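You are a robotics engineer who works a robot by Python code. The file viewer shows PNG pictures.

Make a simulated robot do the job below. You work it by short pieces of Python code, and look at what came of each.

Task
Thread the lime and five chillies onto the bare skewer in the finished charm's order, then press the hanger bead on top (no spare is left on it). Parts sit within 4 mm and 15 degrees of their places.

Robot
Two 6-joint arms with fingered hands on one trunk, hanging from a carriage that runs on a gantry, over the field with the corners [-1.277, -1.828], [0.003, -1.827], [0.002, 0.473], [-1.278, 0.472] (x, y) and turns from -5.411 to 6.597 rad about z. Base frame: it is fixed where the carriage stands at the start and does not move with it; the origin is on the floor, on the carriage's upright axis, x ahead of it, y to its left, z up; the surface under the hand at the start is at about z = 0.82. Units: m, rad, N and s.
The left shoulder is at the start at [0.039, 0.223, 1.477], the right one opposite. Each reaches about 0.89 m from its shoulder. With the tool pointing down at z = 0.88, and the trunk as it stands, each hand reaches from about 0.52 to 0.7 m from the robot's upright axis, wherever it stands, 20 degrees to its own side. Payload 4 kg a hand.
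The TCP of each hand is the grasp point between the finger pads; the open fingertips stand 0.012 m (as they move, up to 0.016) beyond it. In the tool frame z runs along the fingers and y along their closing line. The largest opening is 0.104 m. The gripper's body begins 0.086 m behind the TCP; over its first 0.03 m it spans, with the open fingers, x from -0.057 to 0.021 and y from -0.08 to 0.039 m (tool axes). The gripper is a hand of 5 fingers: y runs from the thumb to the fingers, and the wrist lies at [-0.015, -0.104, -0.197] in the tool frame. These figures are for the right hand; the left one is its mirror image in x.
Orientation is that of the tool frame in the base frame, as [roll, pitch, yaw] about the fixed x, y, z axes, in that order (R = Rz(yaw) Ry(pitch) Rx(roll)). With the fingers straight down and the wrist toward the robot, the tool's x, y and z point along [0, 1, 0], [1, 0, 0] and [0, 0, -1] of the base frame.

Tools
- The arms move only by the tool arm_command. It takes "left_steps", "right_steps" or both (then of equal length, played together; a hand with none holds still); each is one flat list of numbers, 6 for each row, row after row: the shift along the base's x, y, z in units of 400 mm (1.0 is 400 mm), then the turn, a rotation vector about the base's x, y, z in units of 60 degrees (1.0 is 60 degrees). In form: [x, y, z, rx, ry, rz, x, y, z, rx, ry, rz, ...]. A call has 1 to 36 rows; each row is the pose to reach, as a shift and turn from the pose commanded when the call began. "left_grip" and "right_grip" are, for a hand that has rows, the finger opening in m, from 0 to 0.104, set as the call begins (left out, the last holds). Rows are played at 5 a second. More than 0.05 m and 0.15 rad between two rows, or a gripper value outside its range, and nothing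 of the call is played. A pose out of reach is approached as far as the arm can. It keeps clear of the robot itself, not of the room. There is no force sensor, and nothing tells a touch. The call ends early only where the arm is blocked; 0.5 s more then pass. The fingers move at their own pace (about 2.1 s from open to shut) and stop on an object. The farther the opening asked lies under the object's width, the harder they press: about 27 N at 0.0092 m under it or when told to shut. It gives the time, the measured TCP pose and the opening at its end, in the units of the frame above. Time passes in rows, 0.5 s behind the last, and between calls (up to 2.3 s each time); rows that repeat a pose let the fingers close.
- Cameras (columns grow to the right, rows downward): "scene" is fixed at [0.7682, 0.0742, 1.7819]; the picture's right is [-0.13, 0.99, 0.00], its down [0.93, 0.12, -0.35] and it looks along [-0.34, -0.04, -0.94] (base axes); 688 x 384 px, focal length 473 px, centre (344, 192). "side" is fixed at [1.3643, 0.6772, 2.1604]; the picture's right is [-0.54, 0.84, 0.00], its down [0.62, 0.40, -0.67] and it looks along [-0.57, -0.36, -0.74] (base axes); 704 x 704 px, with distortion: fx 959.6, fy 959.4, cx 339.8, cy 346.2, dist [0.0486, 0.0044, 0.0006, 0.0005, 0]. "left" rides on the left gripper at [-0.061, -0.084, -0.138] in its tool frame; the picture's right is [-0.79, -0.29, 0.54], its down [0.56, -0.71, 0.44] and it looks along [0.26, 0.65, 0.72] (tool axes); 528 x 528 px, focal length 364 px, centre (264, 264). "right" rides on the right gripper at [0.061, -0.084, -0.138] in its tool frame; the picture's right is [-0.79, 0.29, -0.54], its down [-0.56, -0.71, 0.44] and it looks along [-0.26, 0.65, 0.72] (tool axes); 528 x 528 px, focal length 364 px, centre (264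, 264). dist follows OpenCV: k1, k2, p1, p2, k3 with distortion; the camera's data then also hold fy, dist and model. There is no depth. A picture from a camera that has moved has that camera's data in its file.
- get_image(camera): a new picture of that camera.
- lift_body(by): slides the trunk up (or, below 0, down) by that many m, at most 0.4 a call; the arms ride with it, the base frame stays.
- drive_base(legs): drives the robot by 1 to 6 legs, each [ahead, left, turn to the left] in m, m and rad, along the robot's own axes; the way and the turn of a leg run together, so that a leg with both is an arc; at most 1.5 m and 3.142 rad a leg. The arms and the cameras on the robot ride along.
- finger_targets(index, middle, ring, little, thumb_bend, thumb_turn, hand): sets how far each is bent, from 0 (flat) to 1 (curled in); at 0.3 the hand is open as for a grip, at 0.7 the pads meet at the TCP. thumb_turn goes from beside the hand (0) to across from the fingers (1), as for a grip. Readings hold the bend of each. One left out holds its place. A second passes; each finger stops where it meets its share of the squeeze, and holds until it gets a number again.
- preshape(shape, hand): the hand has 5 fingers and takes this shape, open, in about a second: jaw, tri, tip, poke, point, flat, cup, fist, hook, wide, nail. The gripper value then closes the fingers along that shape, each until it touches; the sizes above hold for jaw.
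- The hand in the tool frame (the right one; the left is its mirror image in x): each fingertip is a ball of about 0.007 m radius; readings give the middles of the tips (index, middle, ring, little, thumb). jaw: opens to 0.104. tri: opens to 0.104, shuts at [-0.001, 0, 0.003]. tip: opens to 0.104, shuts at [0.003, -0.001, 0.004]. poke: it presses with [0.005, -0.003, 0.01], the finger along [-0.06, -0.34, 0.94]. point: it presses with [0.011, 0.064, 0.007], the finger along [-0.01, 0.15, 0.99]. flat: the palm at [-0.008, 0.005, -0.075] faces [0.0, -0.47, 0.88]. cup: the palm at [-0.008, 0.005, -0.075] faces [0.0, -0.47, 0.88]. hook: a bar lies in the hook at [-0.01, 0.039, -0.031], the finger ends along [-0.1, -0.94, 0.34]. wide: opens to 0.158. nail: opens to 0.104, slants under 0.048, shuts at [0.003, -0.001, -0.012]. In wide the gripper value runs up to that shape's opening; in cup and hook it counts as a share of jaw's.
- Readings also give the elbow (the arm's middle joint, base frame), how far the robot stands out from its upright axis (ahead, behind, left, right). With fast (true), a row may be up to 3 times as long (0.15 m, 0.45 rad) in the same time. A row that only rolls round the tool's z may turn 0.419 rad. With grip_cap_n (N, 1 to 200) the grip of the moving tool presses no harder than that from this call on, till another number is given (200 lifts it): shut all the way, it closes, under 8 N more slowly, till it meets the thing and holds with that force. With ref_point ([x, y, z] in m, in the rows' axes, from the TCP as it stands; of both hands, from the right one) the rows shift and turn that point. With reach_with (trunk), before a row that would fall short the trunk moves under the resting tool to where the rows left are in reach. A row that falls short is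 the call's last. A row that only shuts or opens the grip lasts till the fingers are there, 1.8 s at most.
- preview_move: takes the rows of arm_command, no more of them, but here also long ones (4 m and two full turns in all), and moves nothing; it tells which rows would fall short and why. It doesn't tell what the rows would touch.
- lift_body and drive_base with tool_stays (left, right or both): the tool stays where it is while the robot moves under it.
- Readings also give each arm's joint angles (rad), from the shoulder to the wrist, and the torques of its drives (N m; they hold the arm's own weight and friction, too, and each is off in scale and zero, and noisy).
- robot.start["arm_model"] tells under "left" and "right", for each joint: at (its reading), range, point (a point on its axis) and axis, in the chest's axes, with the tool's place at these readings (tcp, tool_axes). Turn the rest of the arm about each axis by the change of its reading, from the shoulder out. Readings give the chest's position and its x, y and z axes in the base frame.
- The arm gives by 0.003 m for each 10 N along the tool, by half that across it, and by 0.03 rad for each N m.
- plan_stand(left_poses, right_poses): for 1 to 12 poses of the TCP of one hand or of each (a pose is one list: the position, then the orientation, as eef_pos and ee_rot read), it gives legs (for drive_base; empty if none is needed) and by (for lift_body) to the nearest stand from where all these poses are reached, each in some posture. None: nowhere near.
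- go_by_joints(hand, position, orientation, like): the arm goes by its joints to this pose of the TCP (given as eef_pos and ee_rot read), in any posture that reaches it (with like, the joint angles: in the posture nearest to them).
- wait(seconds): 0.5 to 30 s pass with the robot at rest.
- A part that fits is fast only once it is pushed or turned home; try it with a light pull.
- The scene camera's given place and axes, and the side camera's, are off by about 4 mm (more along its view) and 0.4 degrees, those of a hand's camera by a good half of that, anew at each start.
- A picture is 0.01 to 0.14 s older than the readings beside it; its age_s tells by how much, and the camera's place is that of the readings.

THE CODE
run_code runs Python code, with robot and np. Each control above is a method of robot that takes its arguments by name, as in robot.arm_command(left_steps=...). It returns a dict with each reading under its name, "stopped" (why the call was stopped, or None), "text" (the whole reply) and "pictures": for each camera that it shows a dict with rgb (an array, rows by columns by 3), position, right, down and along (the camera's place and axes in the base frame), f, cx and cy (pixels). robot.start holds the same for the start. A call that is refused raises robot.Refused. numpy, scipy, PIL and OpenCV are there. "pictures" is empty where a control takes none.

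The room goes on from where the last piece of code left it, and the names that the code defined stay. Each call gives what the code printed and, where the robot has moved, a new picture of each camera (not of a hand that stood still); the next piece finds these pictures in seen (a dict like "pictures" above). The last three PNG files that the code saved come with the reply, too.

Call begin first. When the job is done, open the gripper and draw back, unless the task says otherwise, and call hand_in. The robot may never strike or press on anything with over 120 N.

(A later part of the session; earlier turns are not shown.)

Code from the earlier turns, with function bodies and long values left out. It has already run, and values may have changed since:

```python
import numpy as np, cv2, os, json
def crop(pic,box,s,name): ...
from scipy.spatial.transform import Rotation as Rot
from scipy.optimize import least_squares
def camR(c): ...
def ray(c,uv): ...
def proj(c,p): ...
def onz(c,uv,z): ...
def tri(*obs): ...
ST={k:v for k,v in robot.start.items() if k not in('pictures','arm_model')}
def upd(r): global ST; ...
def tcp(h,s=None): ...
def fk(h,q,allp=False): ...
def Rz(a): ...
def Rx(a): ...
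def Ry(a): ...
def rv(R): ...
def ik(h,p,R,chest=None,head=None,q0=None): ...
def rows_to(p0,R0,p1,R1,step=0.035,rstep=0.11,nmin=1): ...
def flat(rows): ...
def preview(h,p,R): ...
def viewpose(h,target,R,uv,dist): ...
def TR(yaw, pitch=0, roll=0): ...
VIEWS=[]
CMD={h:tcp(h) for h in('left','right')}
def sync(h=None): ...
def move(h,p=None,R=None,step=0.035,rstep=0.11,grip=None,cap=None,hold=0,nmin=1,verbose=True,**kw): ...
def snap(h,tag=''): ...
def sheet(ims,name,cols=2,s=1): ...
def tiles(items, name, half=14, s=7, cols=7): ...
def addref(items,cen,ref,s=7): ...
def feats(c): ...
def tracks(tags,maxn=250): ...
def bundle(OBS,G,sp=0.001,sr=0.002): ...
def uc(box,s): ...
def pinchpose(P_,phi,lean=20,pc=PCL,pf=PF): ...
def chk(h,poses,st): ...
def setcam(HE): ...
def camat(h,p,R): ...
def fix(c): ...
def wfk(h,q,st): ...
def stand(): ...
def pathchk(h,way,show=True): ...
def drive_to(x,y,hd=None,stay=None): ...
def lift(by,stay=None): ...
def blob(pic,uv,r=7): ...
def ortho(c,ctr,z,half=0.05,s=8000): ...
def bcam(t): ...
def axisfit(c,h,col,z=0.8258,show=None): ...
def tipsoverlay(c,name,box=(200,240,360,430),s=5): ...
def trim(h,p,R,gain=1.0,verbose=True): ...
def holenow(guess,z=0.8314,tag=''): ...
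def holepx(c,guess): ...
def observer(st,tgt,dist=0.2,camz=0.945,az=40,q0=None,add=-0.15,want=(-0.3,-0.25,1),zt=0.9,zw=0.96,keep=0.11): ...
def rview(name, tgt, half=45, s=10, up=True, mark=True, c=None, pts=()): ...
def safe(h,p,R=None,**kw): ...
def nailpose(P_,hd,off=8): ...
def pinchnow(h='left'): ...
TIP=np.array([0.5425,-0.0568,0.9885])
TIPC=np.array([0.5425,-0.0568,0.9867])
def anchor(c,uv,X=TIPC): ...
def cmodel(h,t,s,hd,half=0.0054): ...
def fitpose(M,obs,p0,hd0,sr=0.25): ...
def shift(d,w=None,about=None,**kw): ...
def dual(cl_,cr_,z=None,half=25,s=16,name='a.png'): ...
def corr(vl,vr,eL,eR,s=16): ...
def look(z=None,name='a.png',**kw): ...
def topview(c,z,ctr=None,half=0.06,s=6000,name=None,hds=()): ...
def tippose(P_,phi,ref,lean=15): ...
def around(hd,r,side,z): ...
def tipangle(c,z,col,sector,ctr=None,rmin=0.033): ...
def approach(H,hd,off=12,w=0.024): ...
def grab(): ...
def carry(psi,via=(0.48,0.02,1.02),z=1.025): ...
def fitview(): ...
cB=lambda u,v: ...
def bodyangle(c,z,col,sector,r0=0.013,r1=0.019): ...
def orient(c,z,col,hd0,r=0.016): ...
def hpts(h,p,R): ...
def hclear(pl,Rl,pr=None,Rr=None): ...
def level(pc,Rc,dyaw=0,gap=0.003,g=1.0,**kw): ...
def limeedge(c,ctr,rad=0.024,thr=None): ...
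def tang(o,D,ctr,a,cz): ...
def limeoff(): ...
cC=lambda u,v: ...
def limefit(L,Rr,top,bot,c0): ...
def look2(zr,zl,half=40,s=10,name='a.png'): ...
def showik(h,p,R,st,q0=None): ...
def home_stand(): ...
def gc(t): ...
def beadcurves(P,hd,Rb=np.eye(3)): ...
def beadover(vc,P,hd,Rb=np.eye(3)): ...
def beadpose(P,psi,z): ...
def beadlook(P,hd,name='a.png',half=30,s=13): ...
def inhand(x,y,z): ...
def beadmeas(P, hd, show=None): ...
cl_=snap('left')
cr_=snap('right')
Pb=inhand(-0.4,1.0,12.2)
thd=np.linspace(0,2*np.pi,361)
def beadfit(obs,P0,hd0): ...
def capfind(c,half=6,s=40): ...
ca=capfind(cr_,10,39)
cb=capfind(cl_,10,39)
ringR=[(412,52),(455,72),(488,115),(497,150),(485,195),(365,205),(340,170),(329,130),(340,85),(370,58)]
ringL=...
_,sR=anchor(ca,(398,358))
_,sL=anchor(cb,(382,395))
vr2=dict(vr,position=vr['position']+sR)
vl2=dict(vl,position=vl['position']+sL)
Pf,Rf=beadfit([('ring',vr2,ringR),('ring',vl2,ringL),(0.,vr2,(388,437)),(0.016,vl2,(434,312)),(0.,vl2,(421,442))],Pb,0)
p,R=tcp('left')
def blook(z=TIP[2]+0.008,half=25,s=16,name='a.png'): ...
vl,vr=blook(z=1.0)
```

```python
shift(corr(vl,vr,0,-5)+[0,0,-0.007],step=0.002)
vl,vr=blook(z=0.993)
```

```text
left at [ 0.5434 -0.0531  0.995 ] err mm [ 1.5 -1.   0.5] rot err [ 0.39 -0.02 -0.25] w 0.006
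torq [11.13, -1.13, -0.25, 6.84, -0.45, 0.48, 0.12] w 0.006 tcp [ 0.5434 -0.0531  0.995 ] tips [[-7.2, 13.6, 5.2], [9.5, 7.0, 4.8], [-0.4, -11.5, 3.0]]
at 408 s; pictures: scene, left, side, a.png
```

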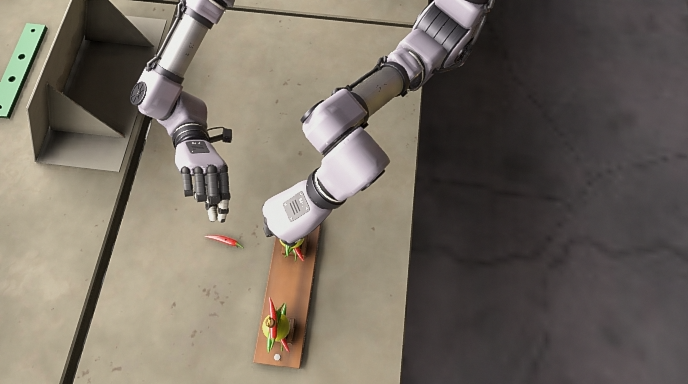

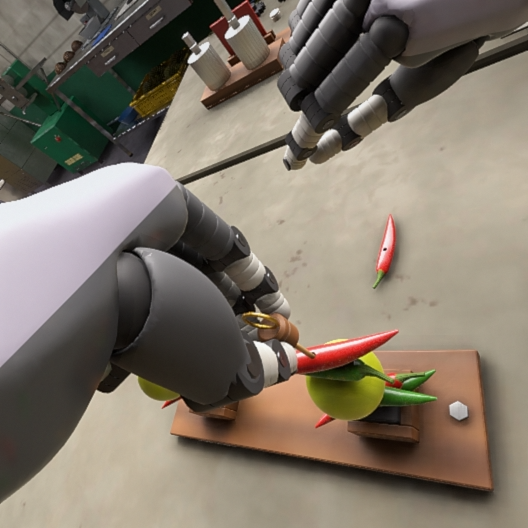

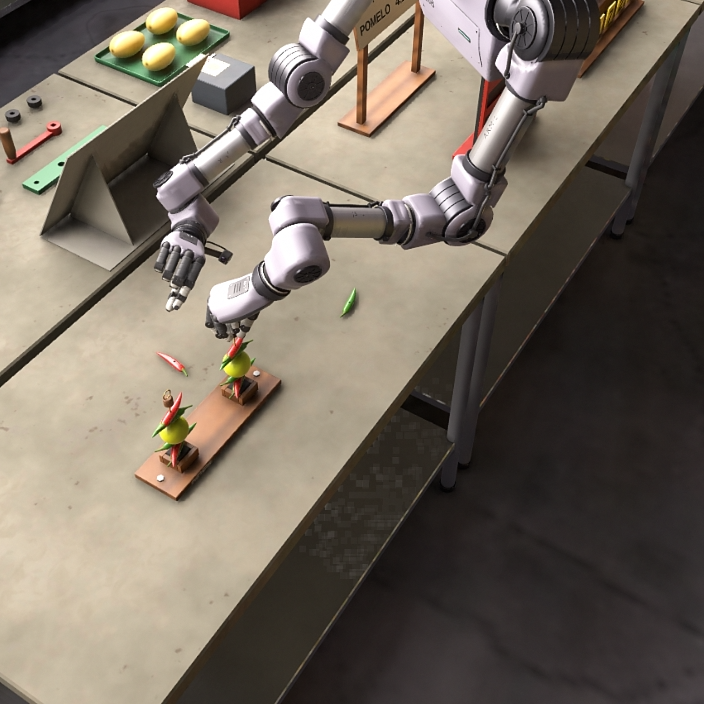

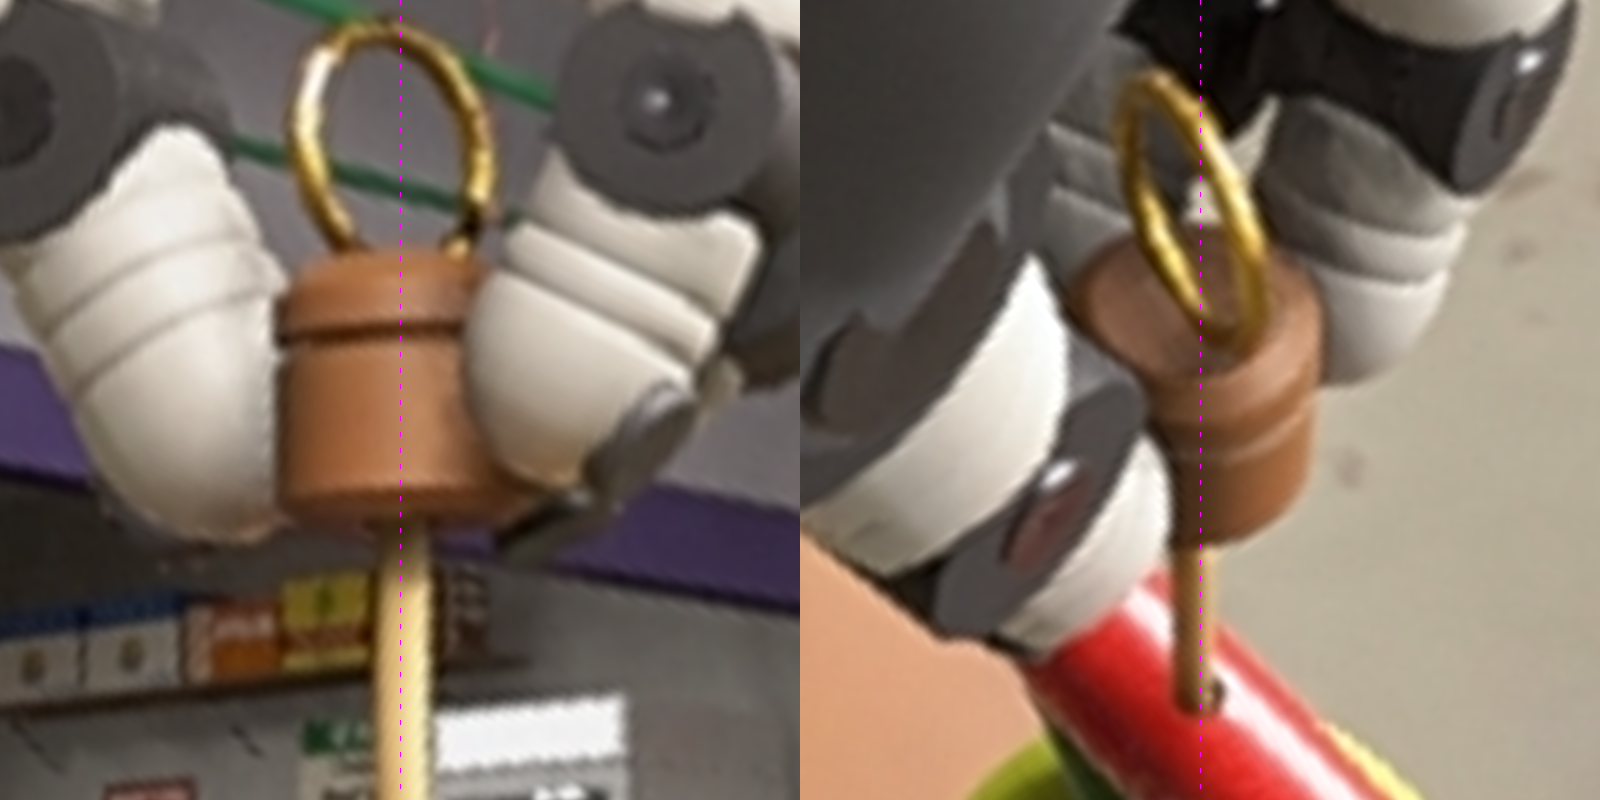

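```python
shift(corr(vl,vr,-3,-5)+[0,0,-0.005],step=0.0017)
vl,vr=blook(z=0.988)
```

```text
left at [ 0.5439 -0.0537  0.9897] err mm [ 1.9 -1.3  0.2] rot err [ 0.39 -0.02 -0.25] w 0.006
torq [10.89, -1.16, -0.06, 7.19, -0.34, 0.55, 0.13] w 0.006 tcp [ 0.5439 -0.0537  0.9897] tips [[-7.2, 13.6, 5.2], [9.5, 7.0, 4.8], [-0.4, -11.5, 3.0]]
at 409 s; pictures: scene, left, side, a.png
```

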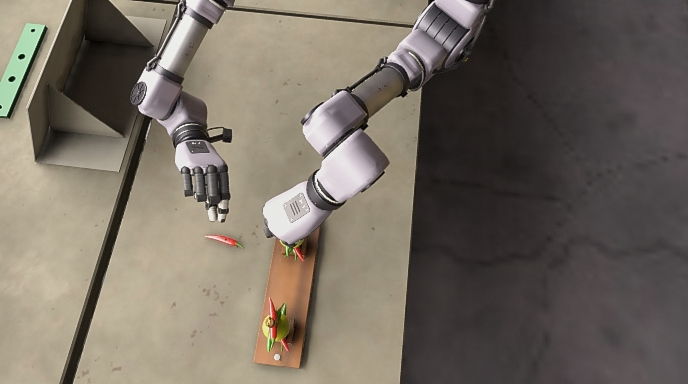

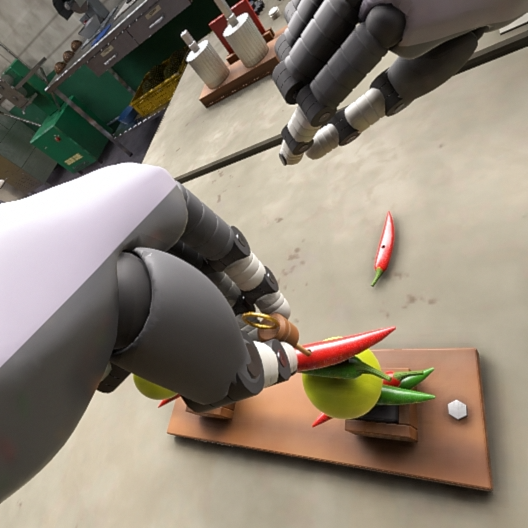

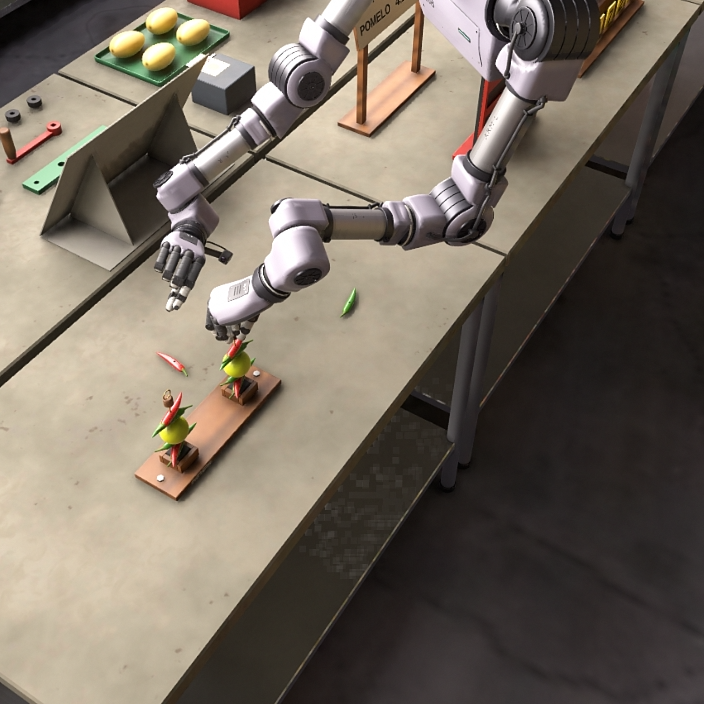

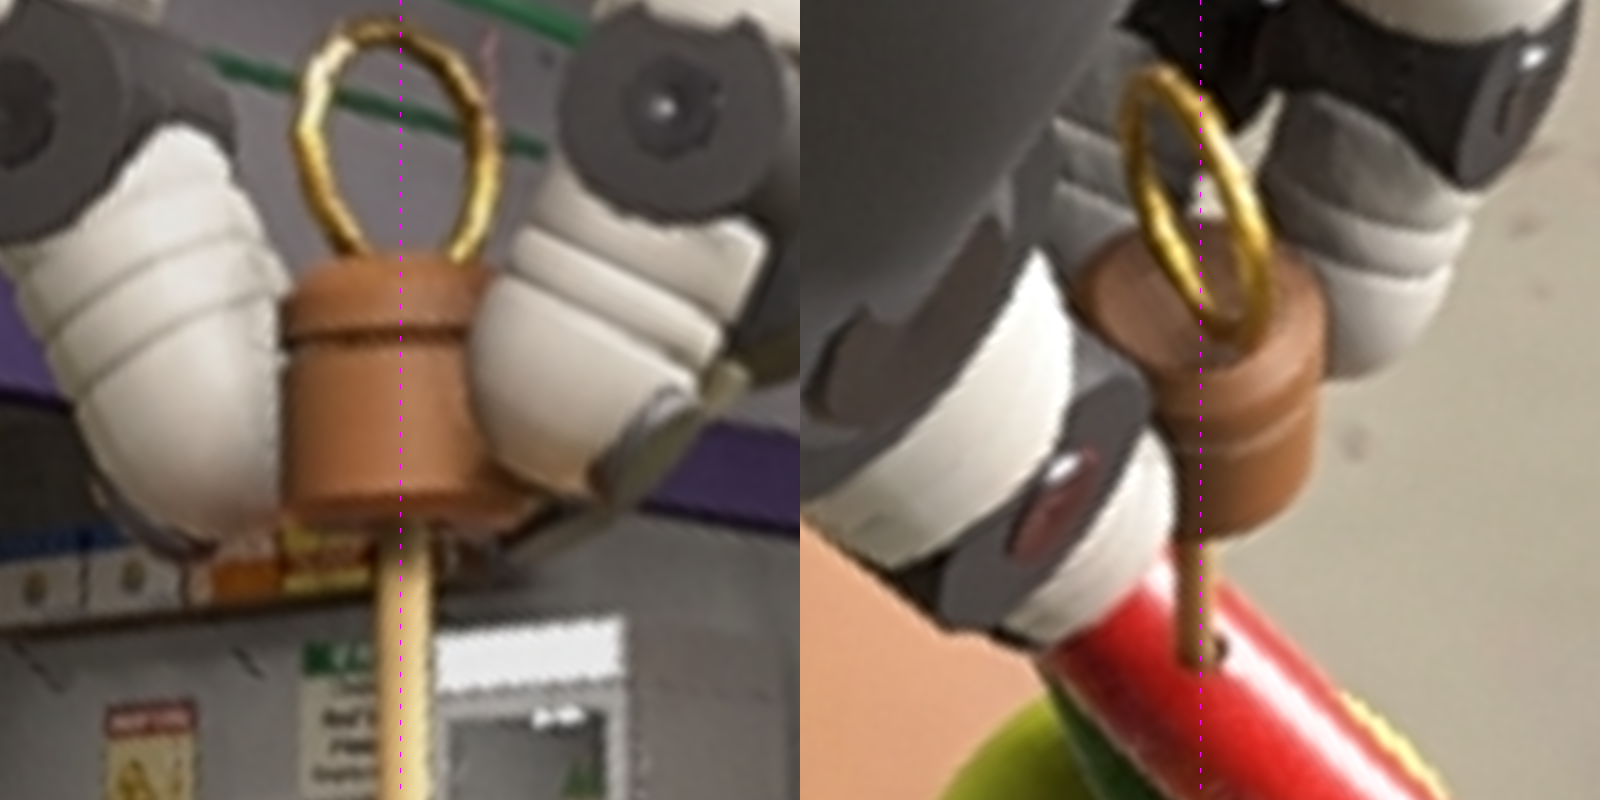

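```python
ims=[]
for i in range(3):
    shift([0,0,-0.0015],step=0.0015,hold=1,verbose=False)
    vl,vr=blook(z=0.986,name=None,half=20,s=16);ims.append(vr['im']);print(CMD['left'][0])
sheet(ims,'a.png',cols=3)
```

```text
torq [11.39, -0.51, -0.25, 7.95, -0.36, 0.46, 0.13] w 0.006 tcp [ 0.5438 -0.0534  0.988 ] tips [[-7.2, 13.6, 5.2], [9.5, 7.0, 4.8], [-0.4, -11.5, 3.0]]
[ 0.542  -0.0524  0.988 ]
torq [10.77, -0.48, 0.35, 6.58, -0.35, 0.21, 0.13] w 0.0061 tcp [ 0.5441 -0.0529  0.9869] tips [[-7.2, 13.6, 5.2], [9.5, 7.0, 4.8], [-0.4, -11.5, 3.0]]
[ 0.542  -0.0524  0.9865]
torq [9.0, -1.59, -0.3, 5.79, -0.57, 0.07, 0.11] w 0.0065 tcp [ 0.5441 -0.0527  0.9868] tips [[-7.2, 13.6, 5.2], [10.5, 5.4, 3.4], [-0.4, -11.5, 3.0]]
[ 0.542  -0.0524  0.985 ]
at 411 s; pictures: scene, side, a.png
```

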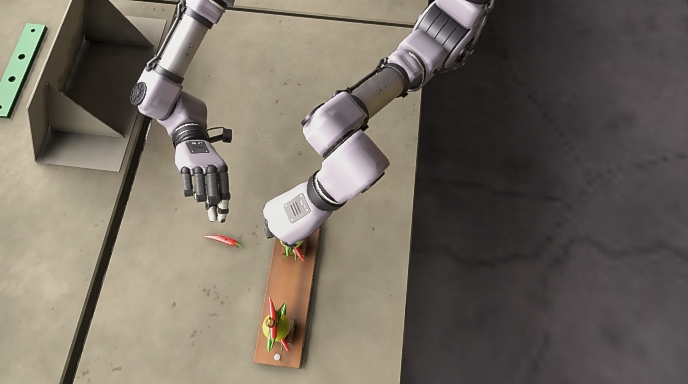

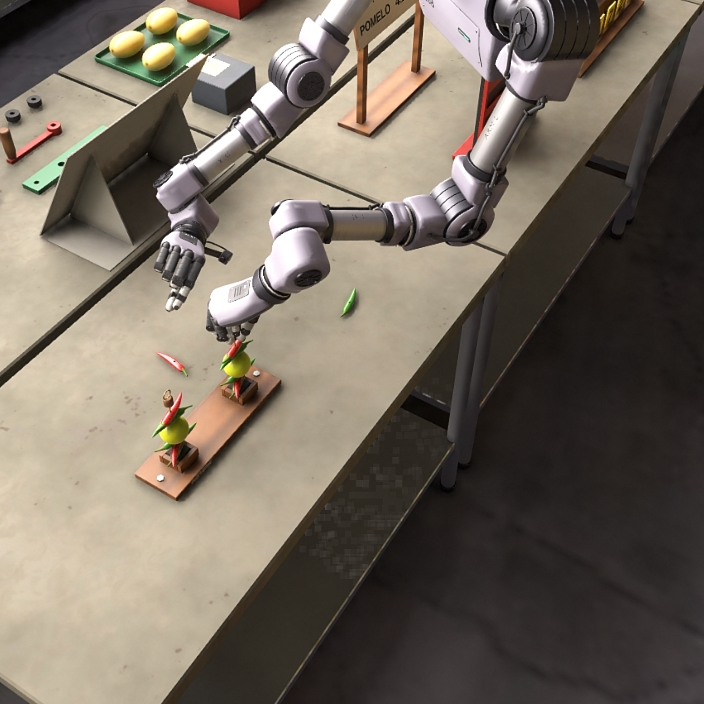

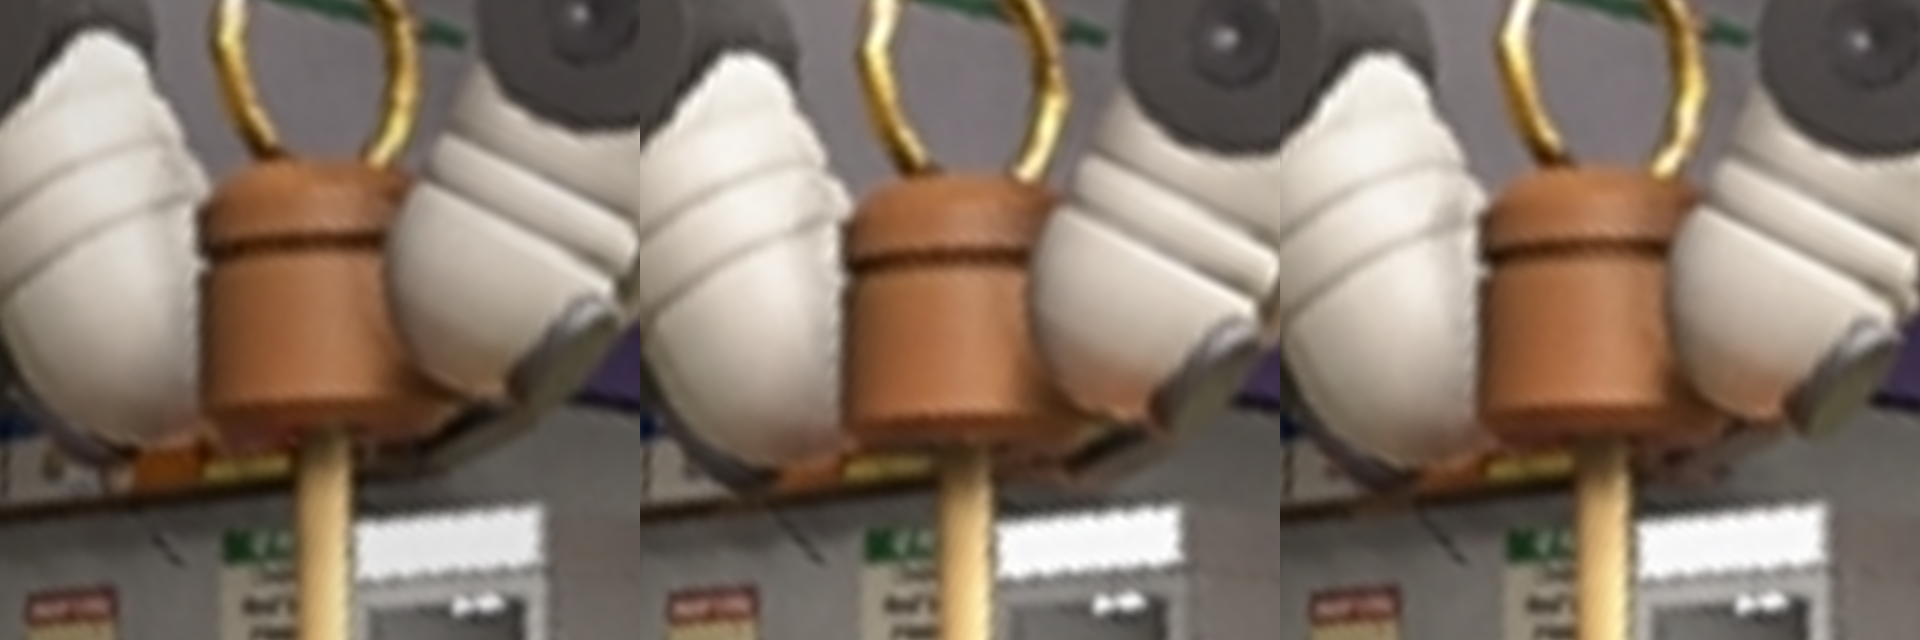

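```python
ims=[]
move('left',cap=14,hold=2,verbose=False)
vl,vr=blook(z=0.986,name=None,half=20,s=16);ims.append(vr['im'])
for i in range(2):
    shift([0,0,-0.0013],step=0.0015,hold=1,verbose=False)
    vl,vr=blook(z=0.986,name=None,half=20,s=16);ims.append(vr['im']);print(CMD['left'][0])
sheet(ims,'a.png',cols=3)
```

```text
torq [9.99, -0.54, 0.19, 6.0, -0.47, 0.1, 0.07] w 0.0062 tcp [ 0.5444 -0.0526  0.9864] tips [[-7.2, 13.6, 5.2], [10.6, 2.1, 1.1], [0.3, -8.9, 2.0]]
torq [7.7, -1.42, 0.02, 5.11, -0.47, 0.09, 0.04] w 0.0067 tcp [ 0.5438 -0.0542  0.9869] tips [[-7.2, 13.6, 5.2], [9.9, 2.9, 0.8], [0.7, -10.4, 2.0]]
[ 0.542  -0.0524  0.9837]
torq [8.06, -0.71, 0.55, 4.52, -0.39, -0.06, 0.07] w 0.0065 tcp [ 0.5442 -0.0544  0.9862] tips [[-7.2, 13.6, 5.2], [10.1, 3.7, 1.6], [0.7, -10.4, 2.0]]
[ 0.542  -0.0524  0.9824]
at 414 s; pictures: scene, side, a.png
```

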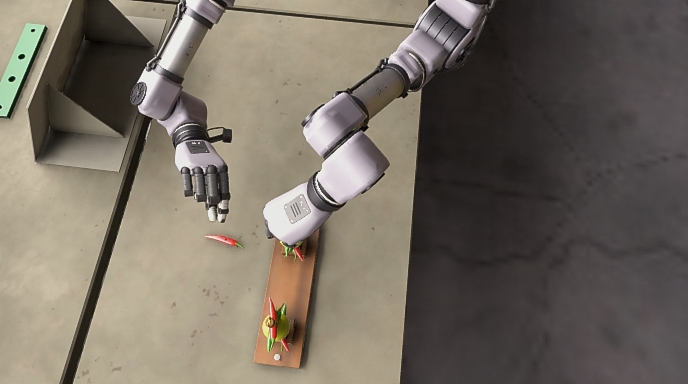

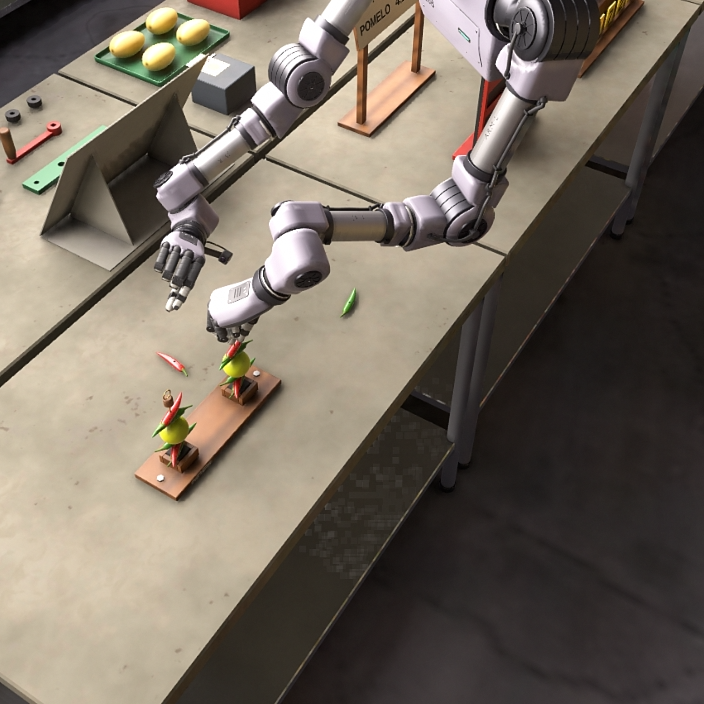

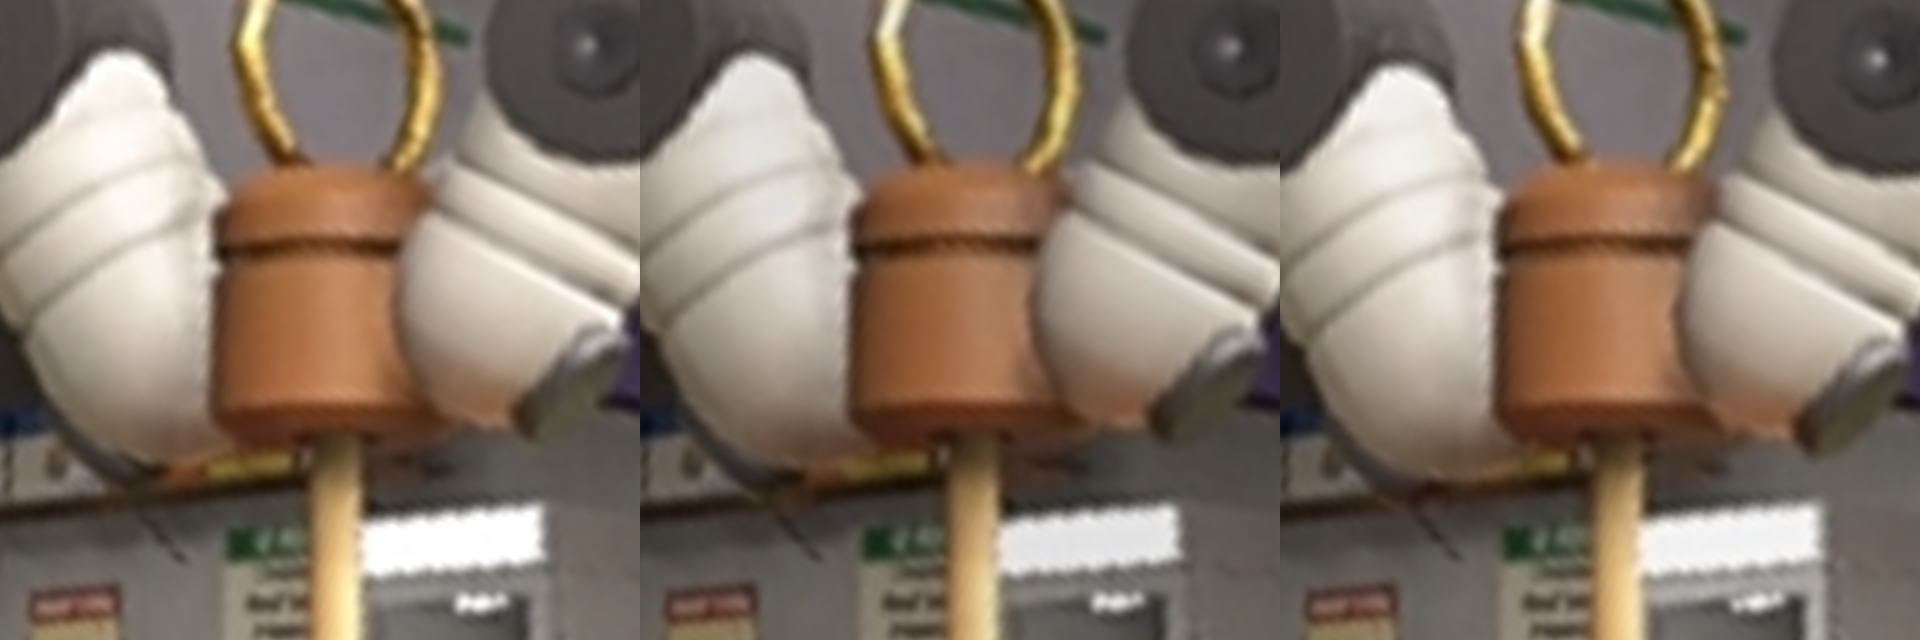

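```python
ims=[]
shift([0,0,0.0034],step=0.0017,hold=1,cap=7,verbose=False)
vl,vr=blook(z=0.986,name=None,half=20,s=16);ims.append(vr['im']);print(CMD['left'][0])
for i in range(2):
    shift([0,0,0.0013],step=0.0015,hold=1,verbose=False)
    vl,vr=blook(z=0.986,name=None,half=20,s=16);ims.append(vr['im']);print(CMD['left'][0])
sheet(ims,'a.png',cols=3)
```

```text
torq [10.07, -0.49, 0.1, 6.3, -0.51, 0.13, 0.04] w 0.0053 tcp [ 0.5433 -0.0529  0.9877] tips [[-7.2, 13.6, 5.2], [10.2, 5.6, 3.8], [0.4, -11.0, 3.0]]
[ 0.542  -0.0524  0.9858]
torq [11.21, -0.74, 0.34, 6.82, -0.49, 0.42, 0.04] w 0.0067 tcp [ 0.5433 -0.0528  0.9881] tips [[-7.2, 13.6, 5.2], [10.0, 6.0, 2.5], [0.4, -11.0, 3.0]]
[ 0.542  -0.0524  0.9871]
torq [12.23, -1.38, -0.26, 7.22, -0.43, 0.49, 0.15] w 0.0062 tcp [ 0.5442 -0.0546  0.9879] tips [[-7.2, 13.6, 5.2], [10.0, 3.7, 2.9], [0.4, -11.0, 3.0]]
[ 0.542  -0.0524  0.9884]
at 416 s; pictures: scene, side, a.png
```

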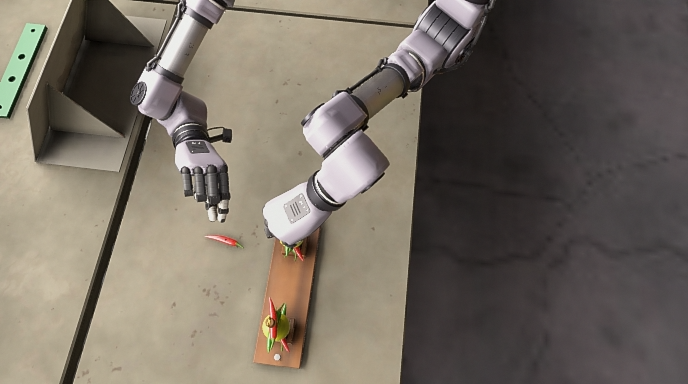

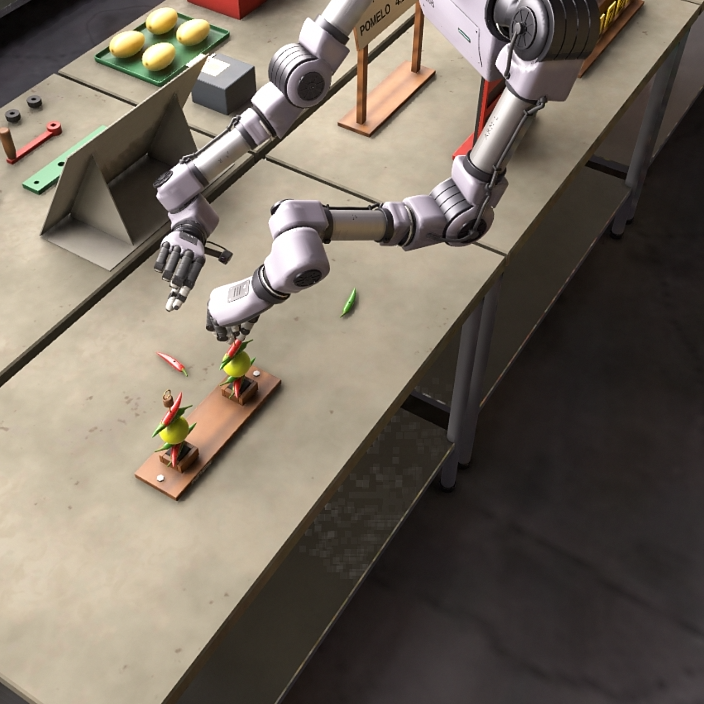

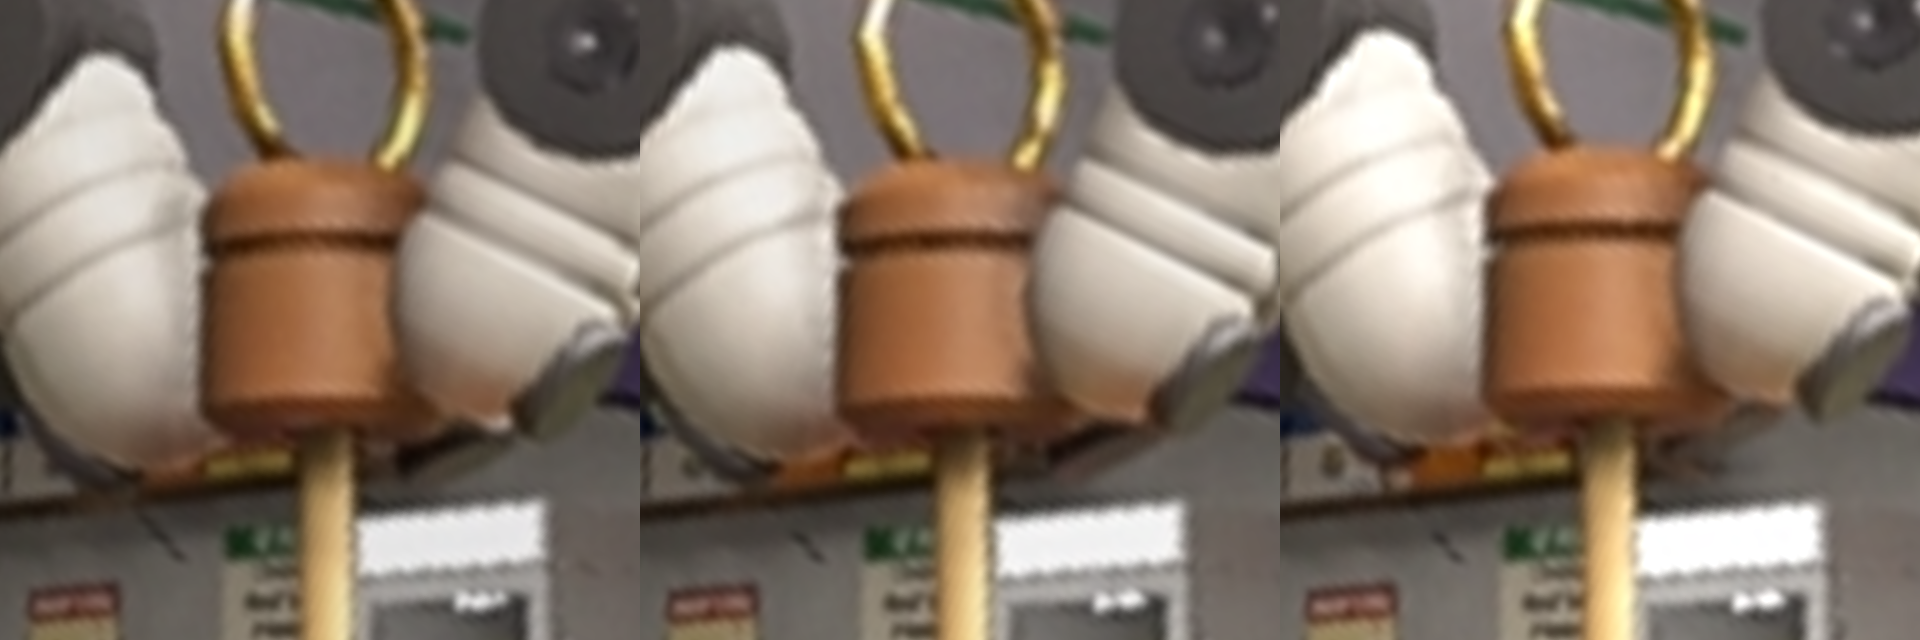

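```python
ims=[ims[-1]]
for i in range(2):
    shift([0,0,0.0013],step=0.0015,hold=1,verbose=False)
    vl,vr=blook(z=0.986,name=None,half=20,s=16);ims.append(vr['im']);print(CMD['left'][0])
sheet(ims,'a.png',cols=3)
```

```text
torq [11.69, -1.4, -0.25, 7.57, -0.45, 0.49, 0.18] w 0.0064 tcp [ 0.5443 -0.0542  0.9886] tips [[-7.2, 13.6, 5.2], [10.0, 3.7, 2.9], [0.4, -11.0, 3.0]]
[ 0.542  -0.0524  0.9897]
torq [12.02, -1.54, 0.28, 7.41, -0.43, 0.41, 0.18] w 0.0064 tcp [ 0.5442 -0.055   0.9897] tips [[-7.2, 13.6, 5.2], [10.0, 3.7, 2.9], [0.4, -11.0, 3.0]]
[ 0.542  -0.0524  0.991 ]
at 417 s; pictures: scene, side, a.png
```

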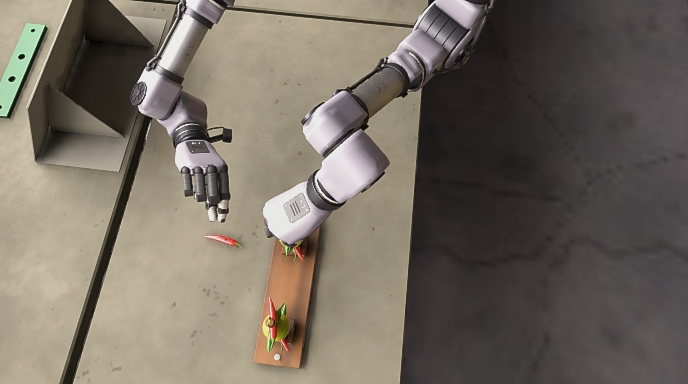

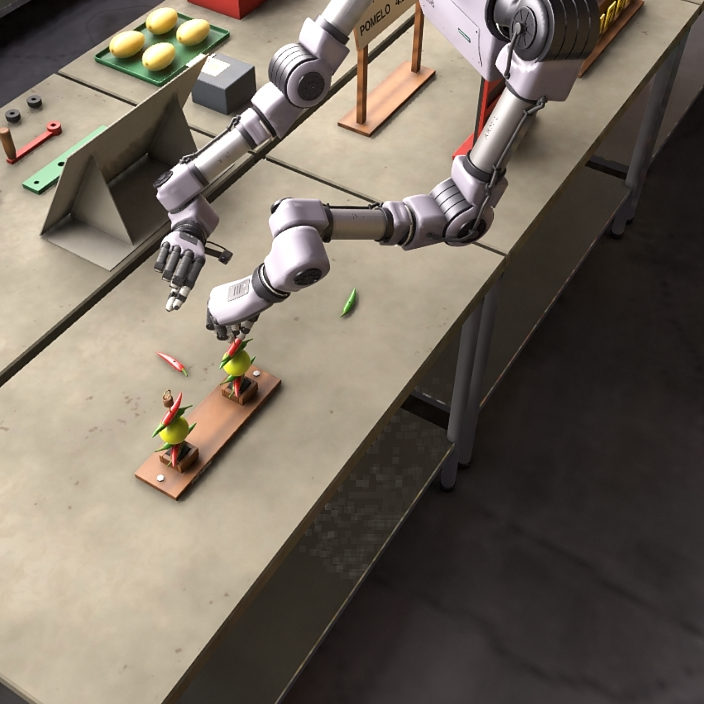

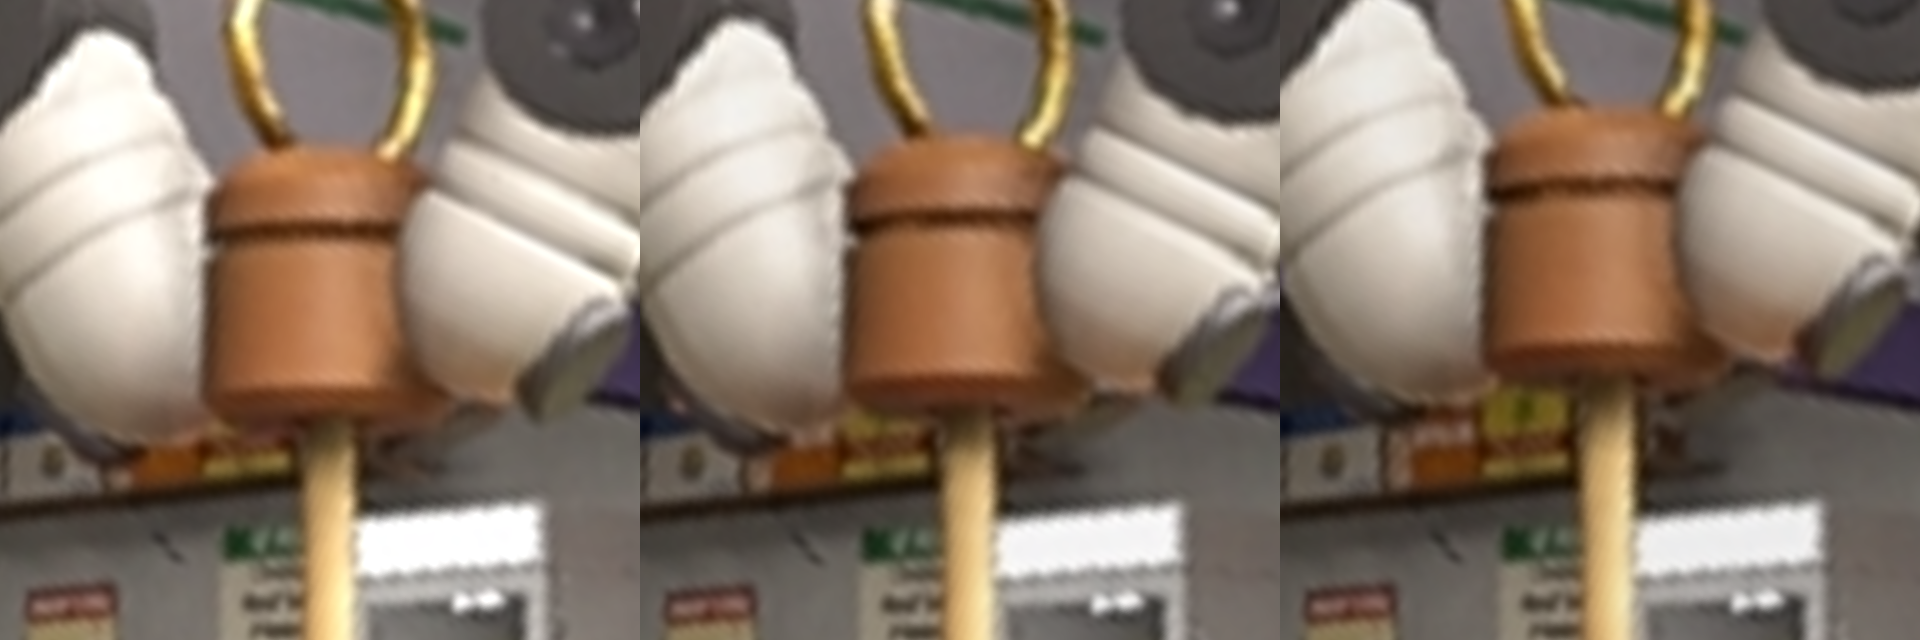

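```python
RV=[c for c in VIEWS if c['name']=='right'];LV=[c for c in VIEWS if c['name']=='left']
ims=[rview(None,[TIP[0],TIP[1],0.965],40,8,c=c,mark=False)['im'] for c in(RV[-6],RV[-4],RV[-1])]
ims2=[rview(None,[TIP[0],TIP[1],0.89],50,6,c=c,mark=False)['im'] for c in(LV[-6],LV[-4],LV[-1])]
sheet(ims+ims2,'a.png',cols=3)
```

```text
at 417 s; pictures: a.png
```

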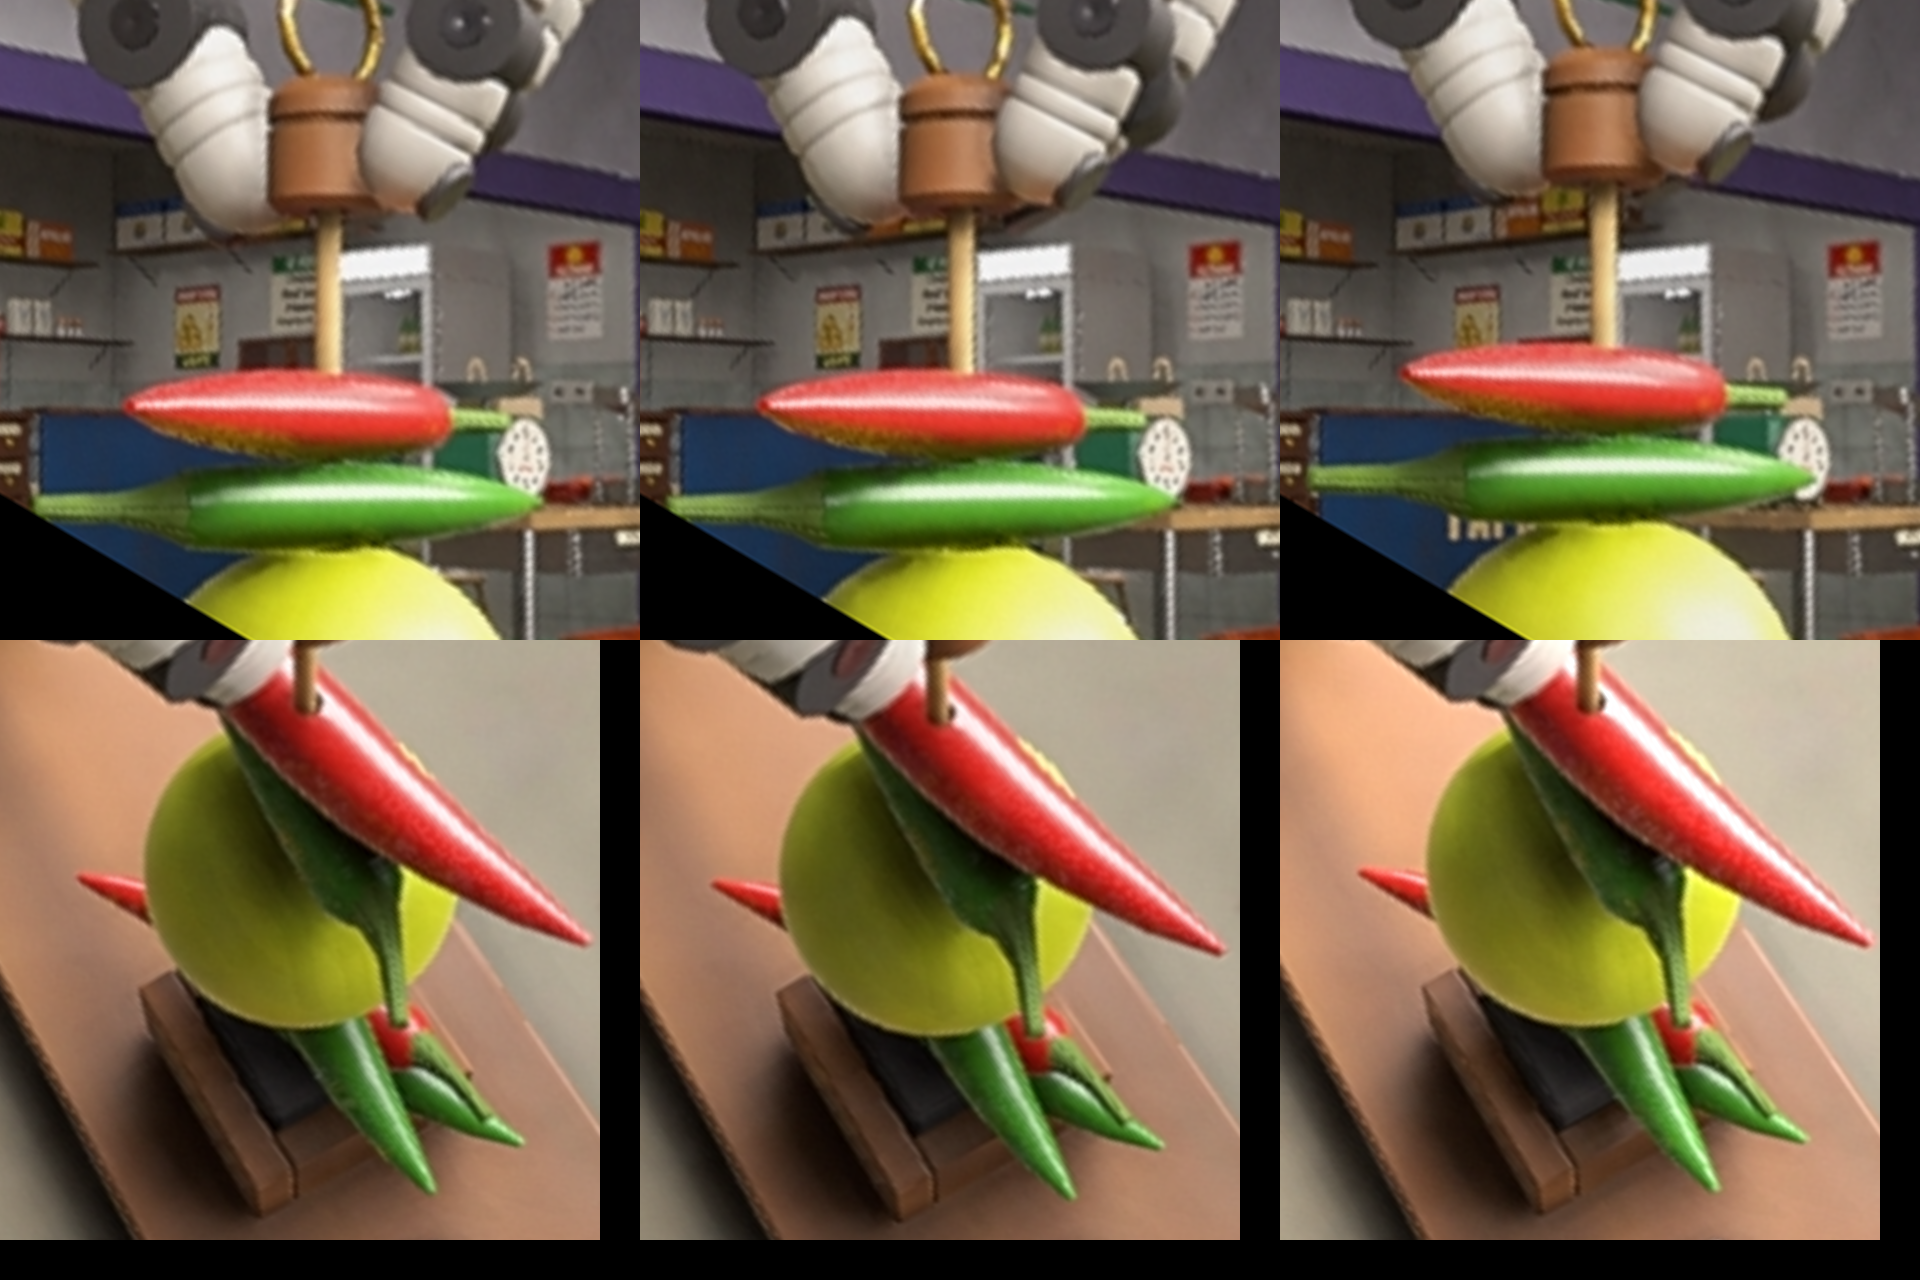

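```python
ims=[]
shift([0,0,0.9852-CMD['left'][0][2]],step=0.0012,hold=2,verbose=False)
vl,vr=blook(z=0.965,name=None,half=40,s=8);ims.append(vr['im'])
shift([0,0,0.001],step=0.0012,hold=1,verbose=False)
vl,vr=blook(z=0.965,name=None,half=40,s=8);ims.append(vr['im'])
move('left',grip=0.036,hold=6)
vl,vr=blook(z=0.965,name=None,half=40,s=8);ims.append(vr['im'])
sheet(ims,'a.png',cols=3)
```

```text
torq [9.44, -0.56, -0.49, 5.72, -0.54, 0.13, 0.1] w 0.0066 tcp [ 0.5445 -0.0533  0.9863] tips [[-7.2, 13.6, 5.2], [10.0, 3.7, 2.9], [0.1, -11.1, 1.2]]
torq [10.55, -0.31, 0.16, 6.34, -0.37, 0.24, 0.07] w 0.0062 tcp [ 0.5443 -0.0534  0.9867] tips [[-7.2, 13.6, 5.2], [10.5, 4.5, 3.6], [0.8, -11.6, 2.4]]
left at [ 0.5441 -0.0533  0.9858] err mm [ 2.1 -0.9 -0.4] rot err [0.13 0.09 0.03] w 0.0374
torq [10.91, -1.0, -0.51, 7.27, -0.38, 0.42, 0.08] w 0.0374 tcp [ 0.5441 -0.0533  0.9858] tips [[-8.1, 25.0, 3.9], [9.8, 25.4, 3.5], [0.0, -25.2, 3.3]]
at 422 s; pictures: scene, left, side, a.png
```

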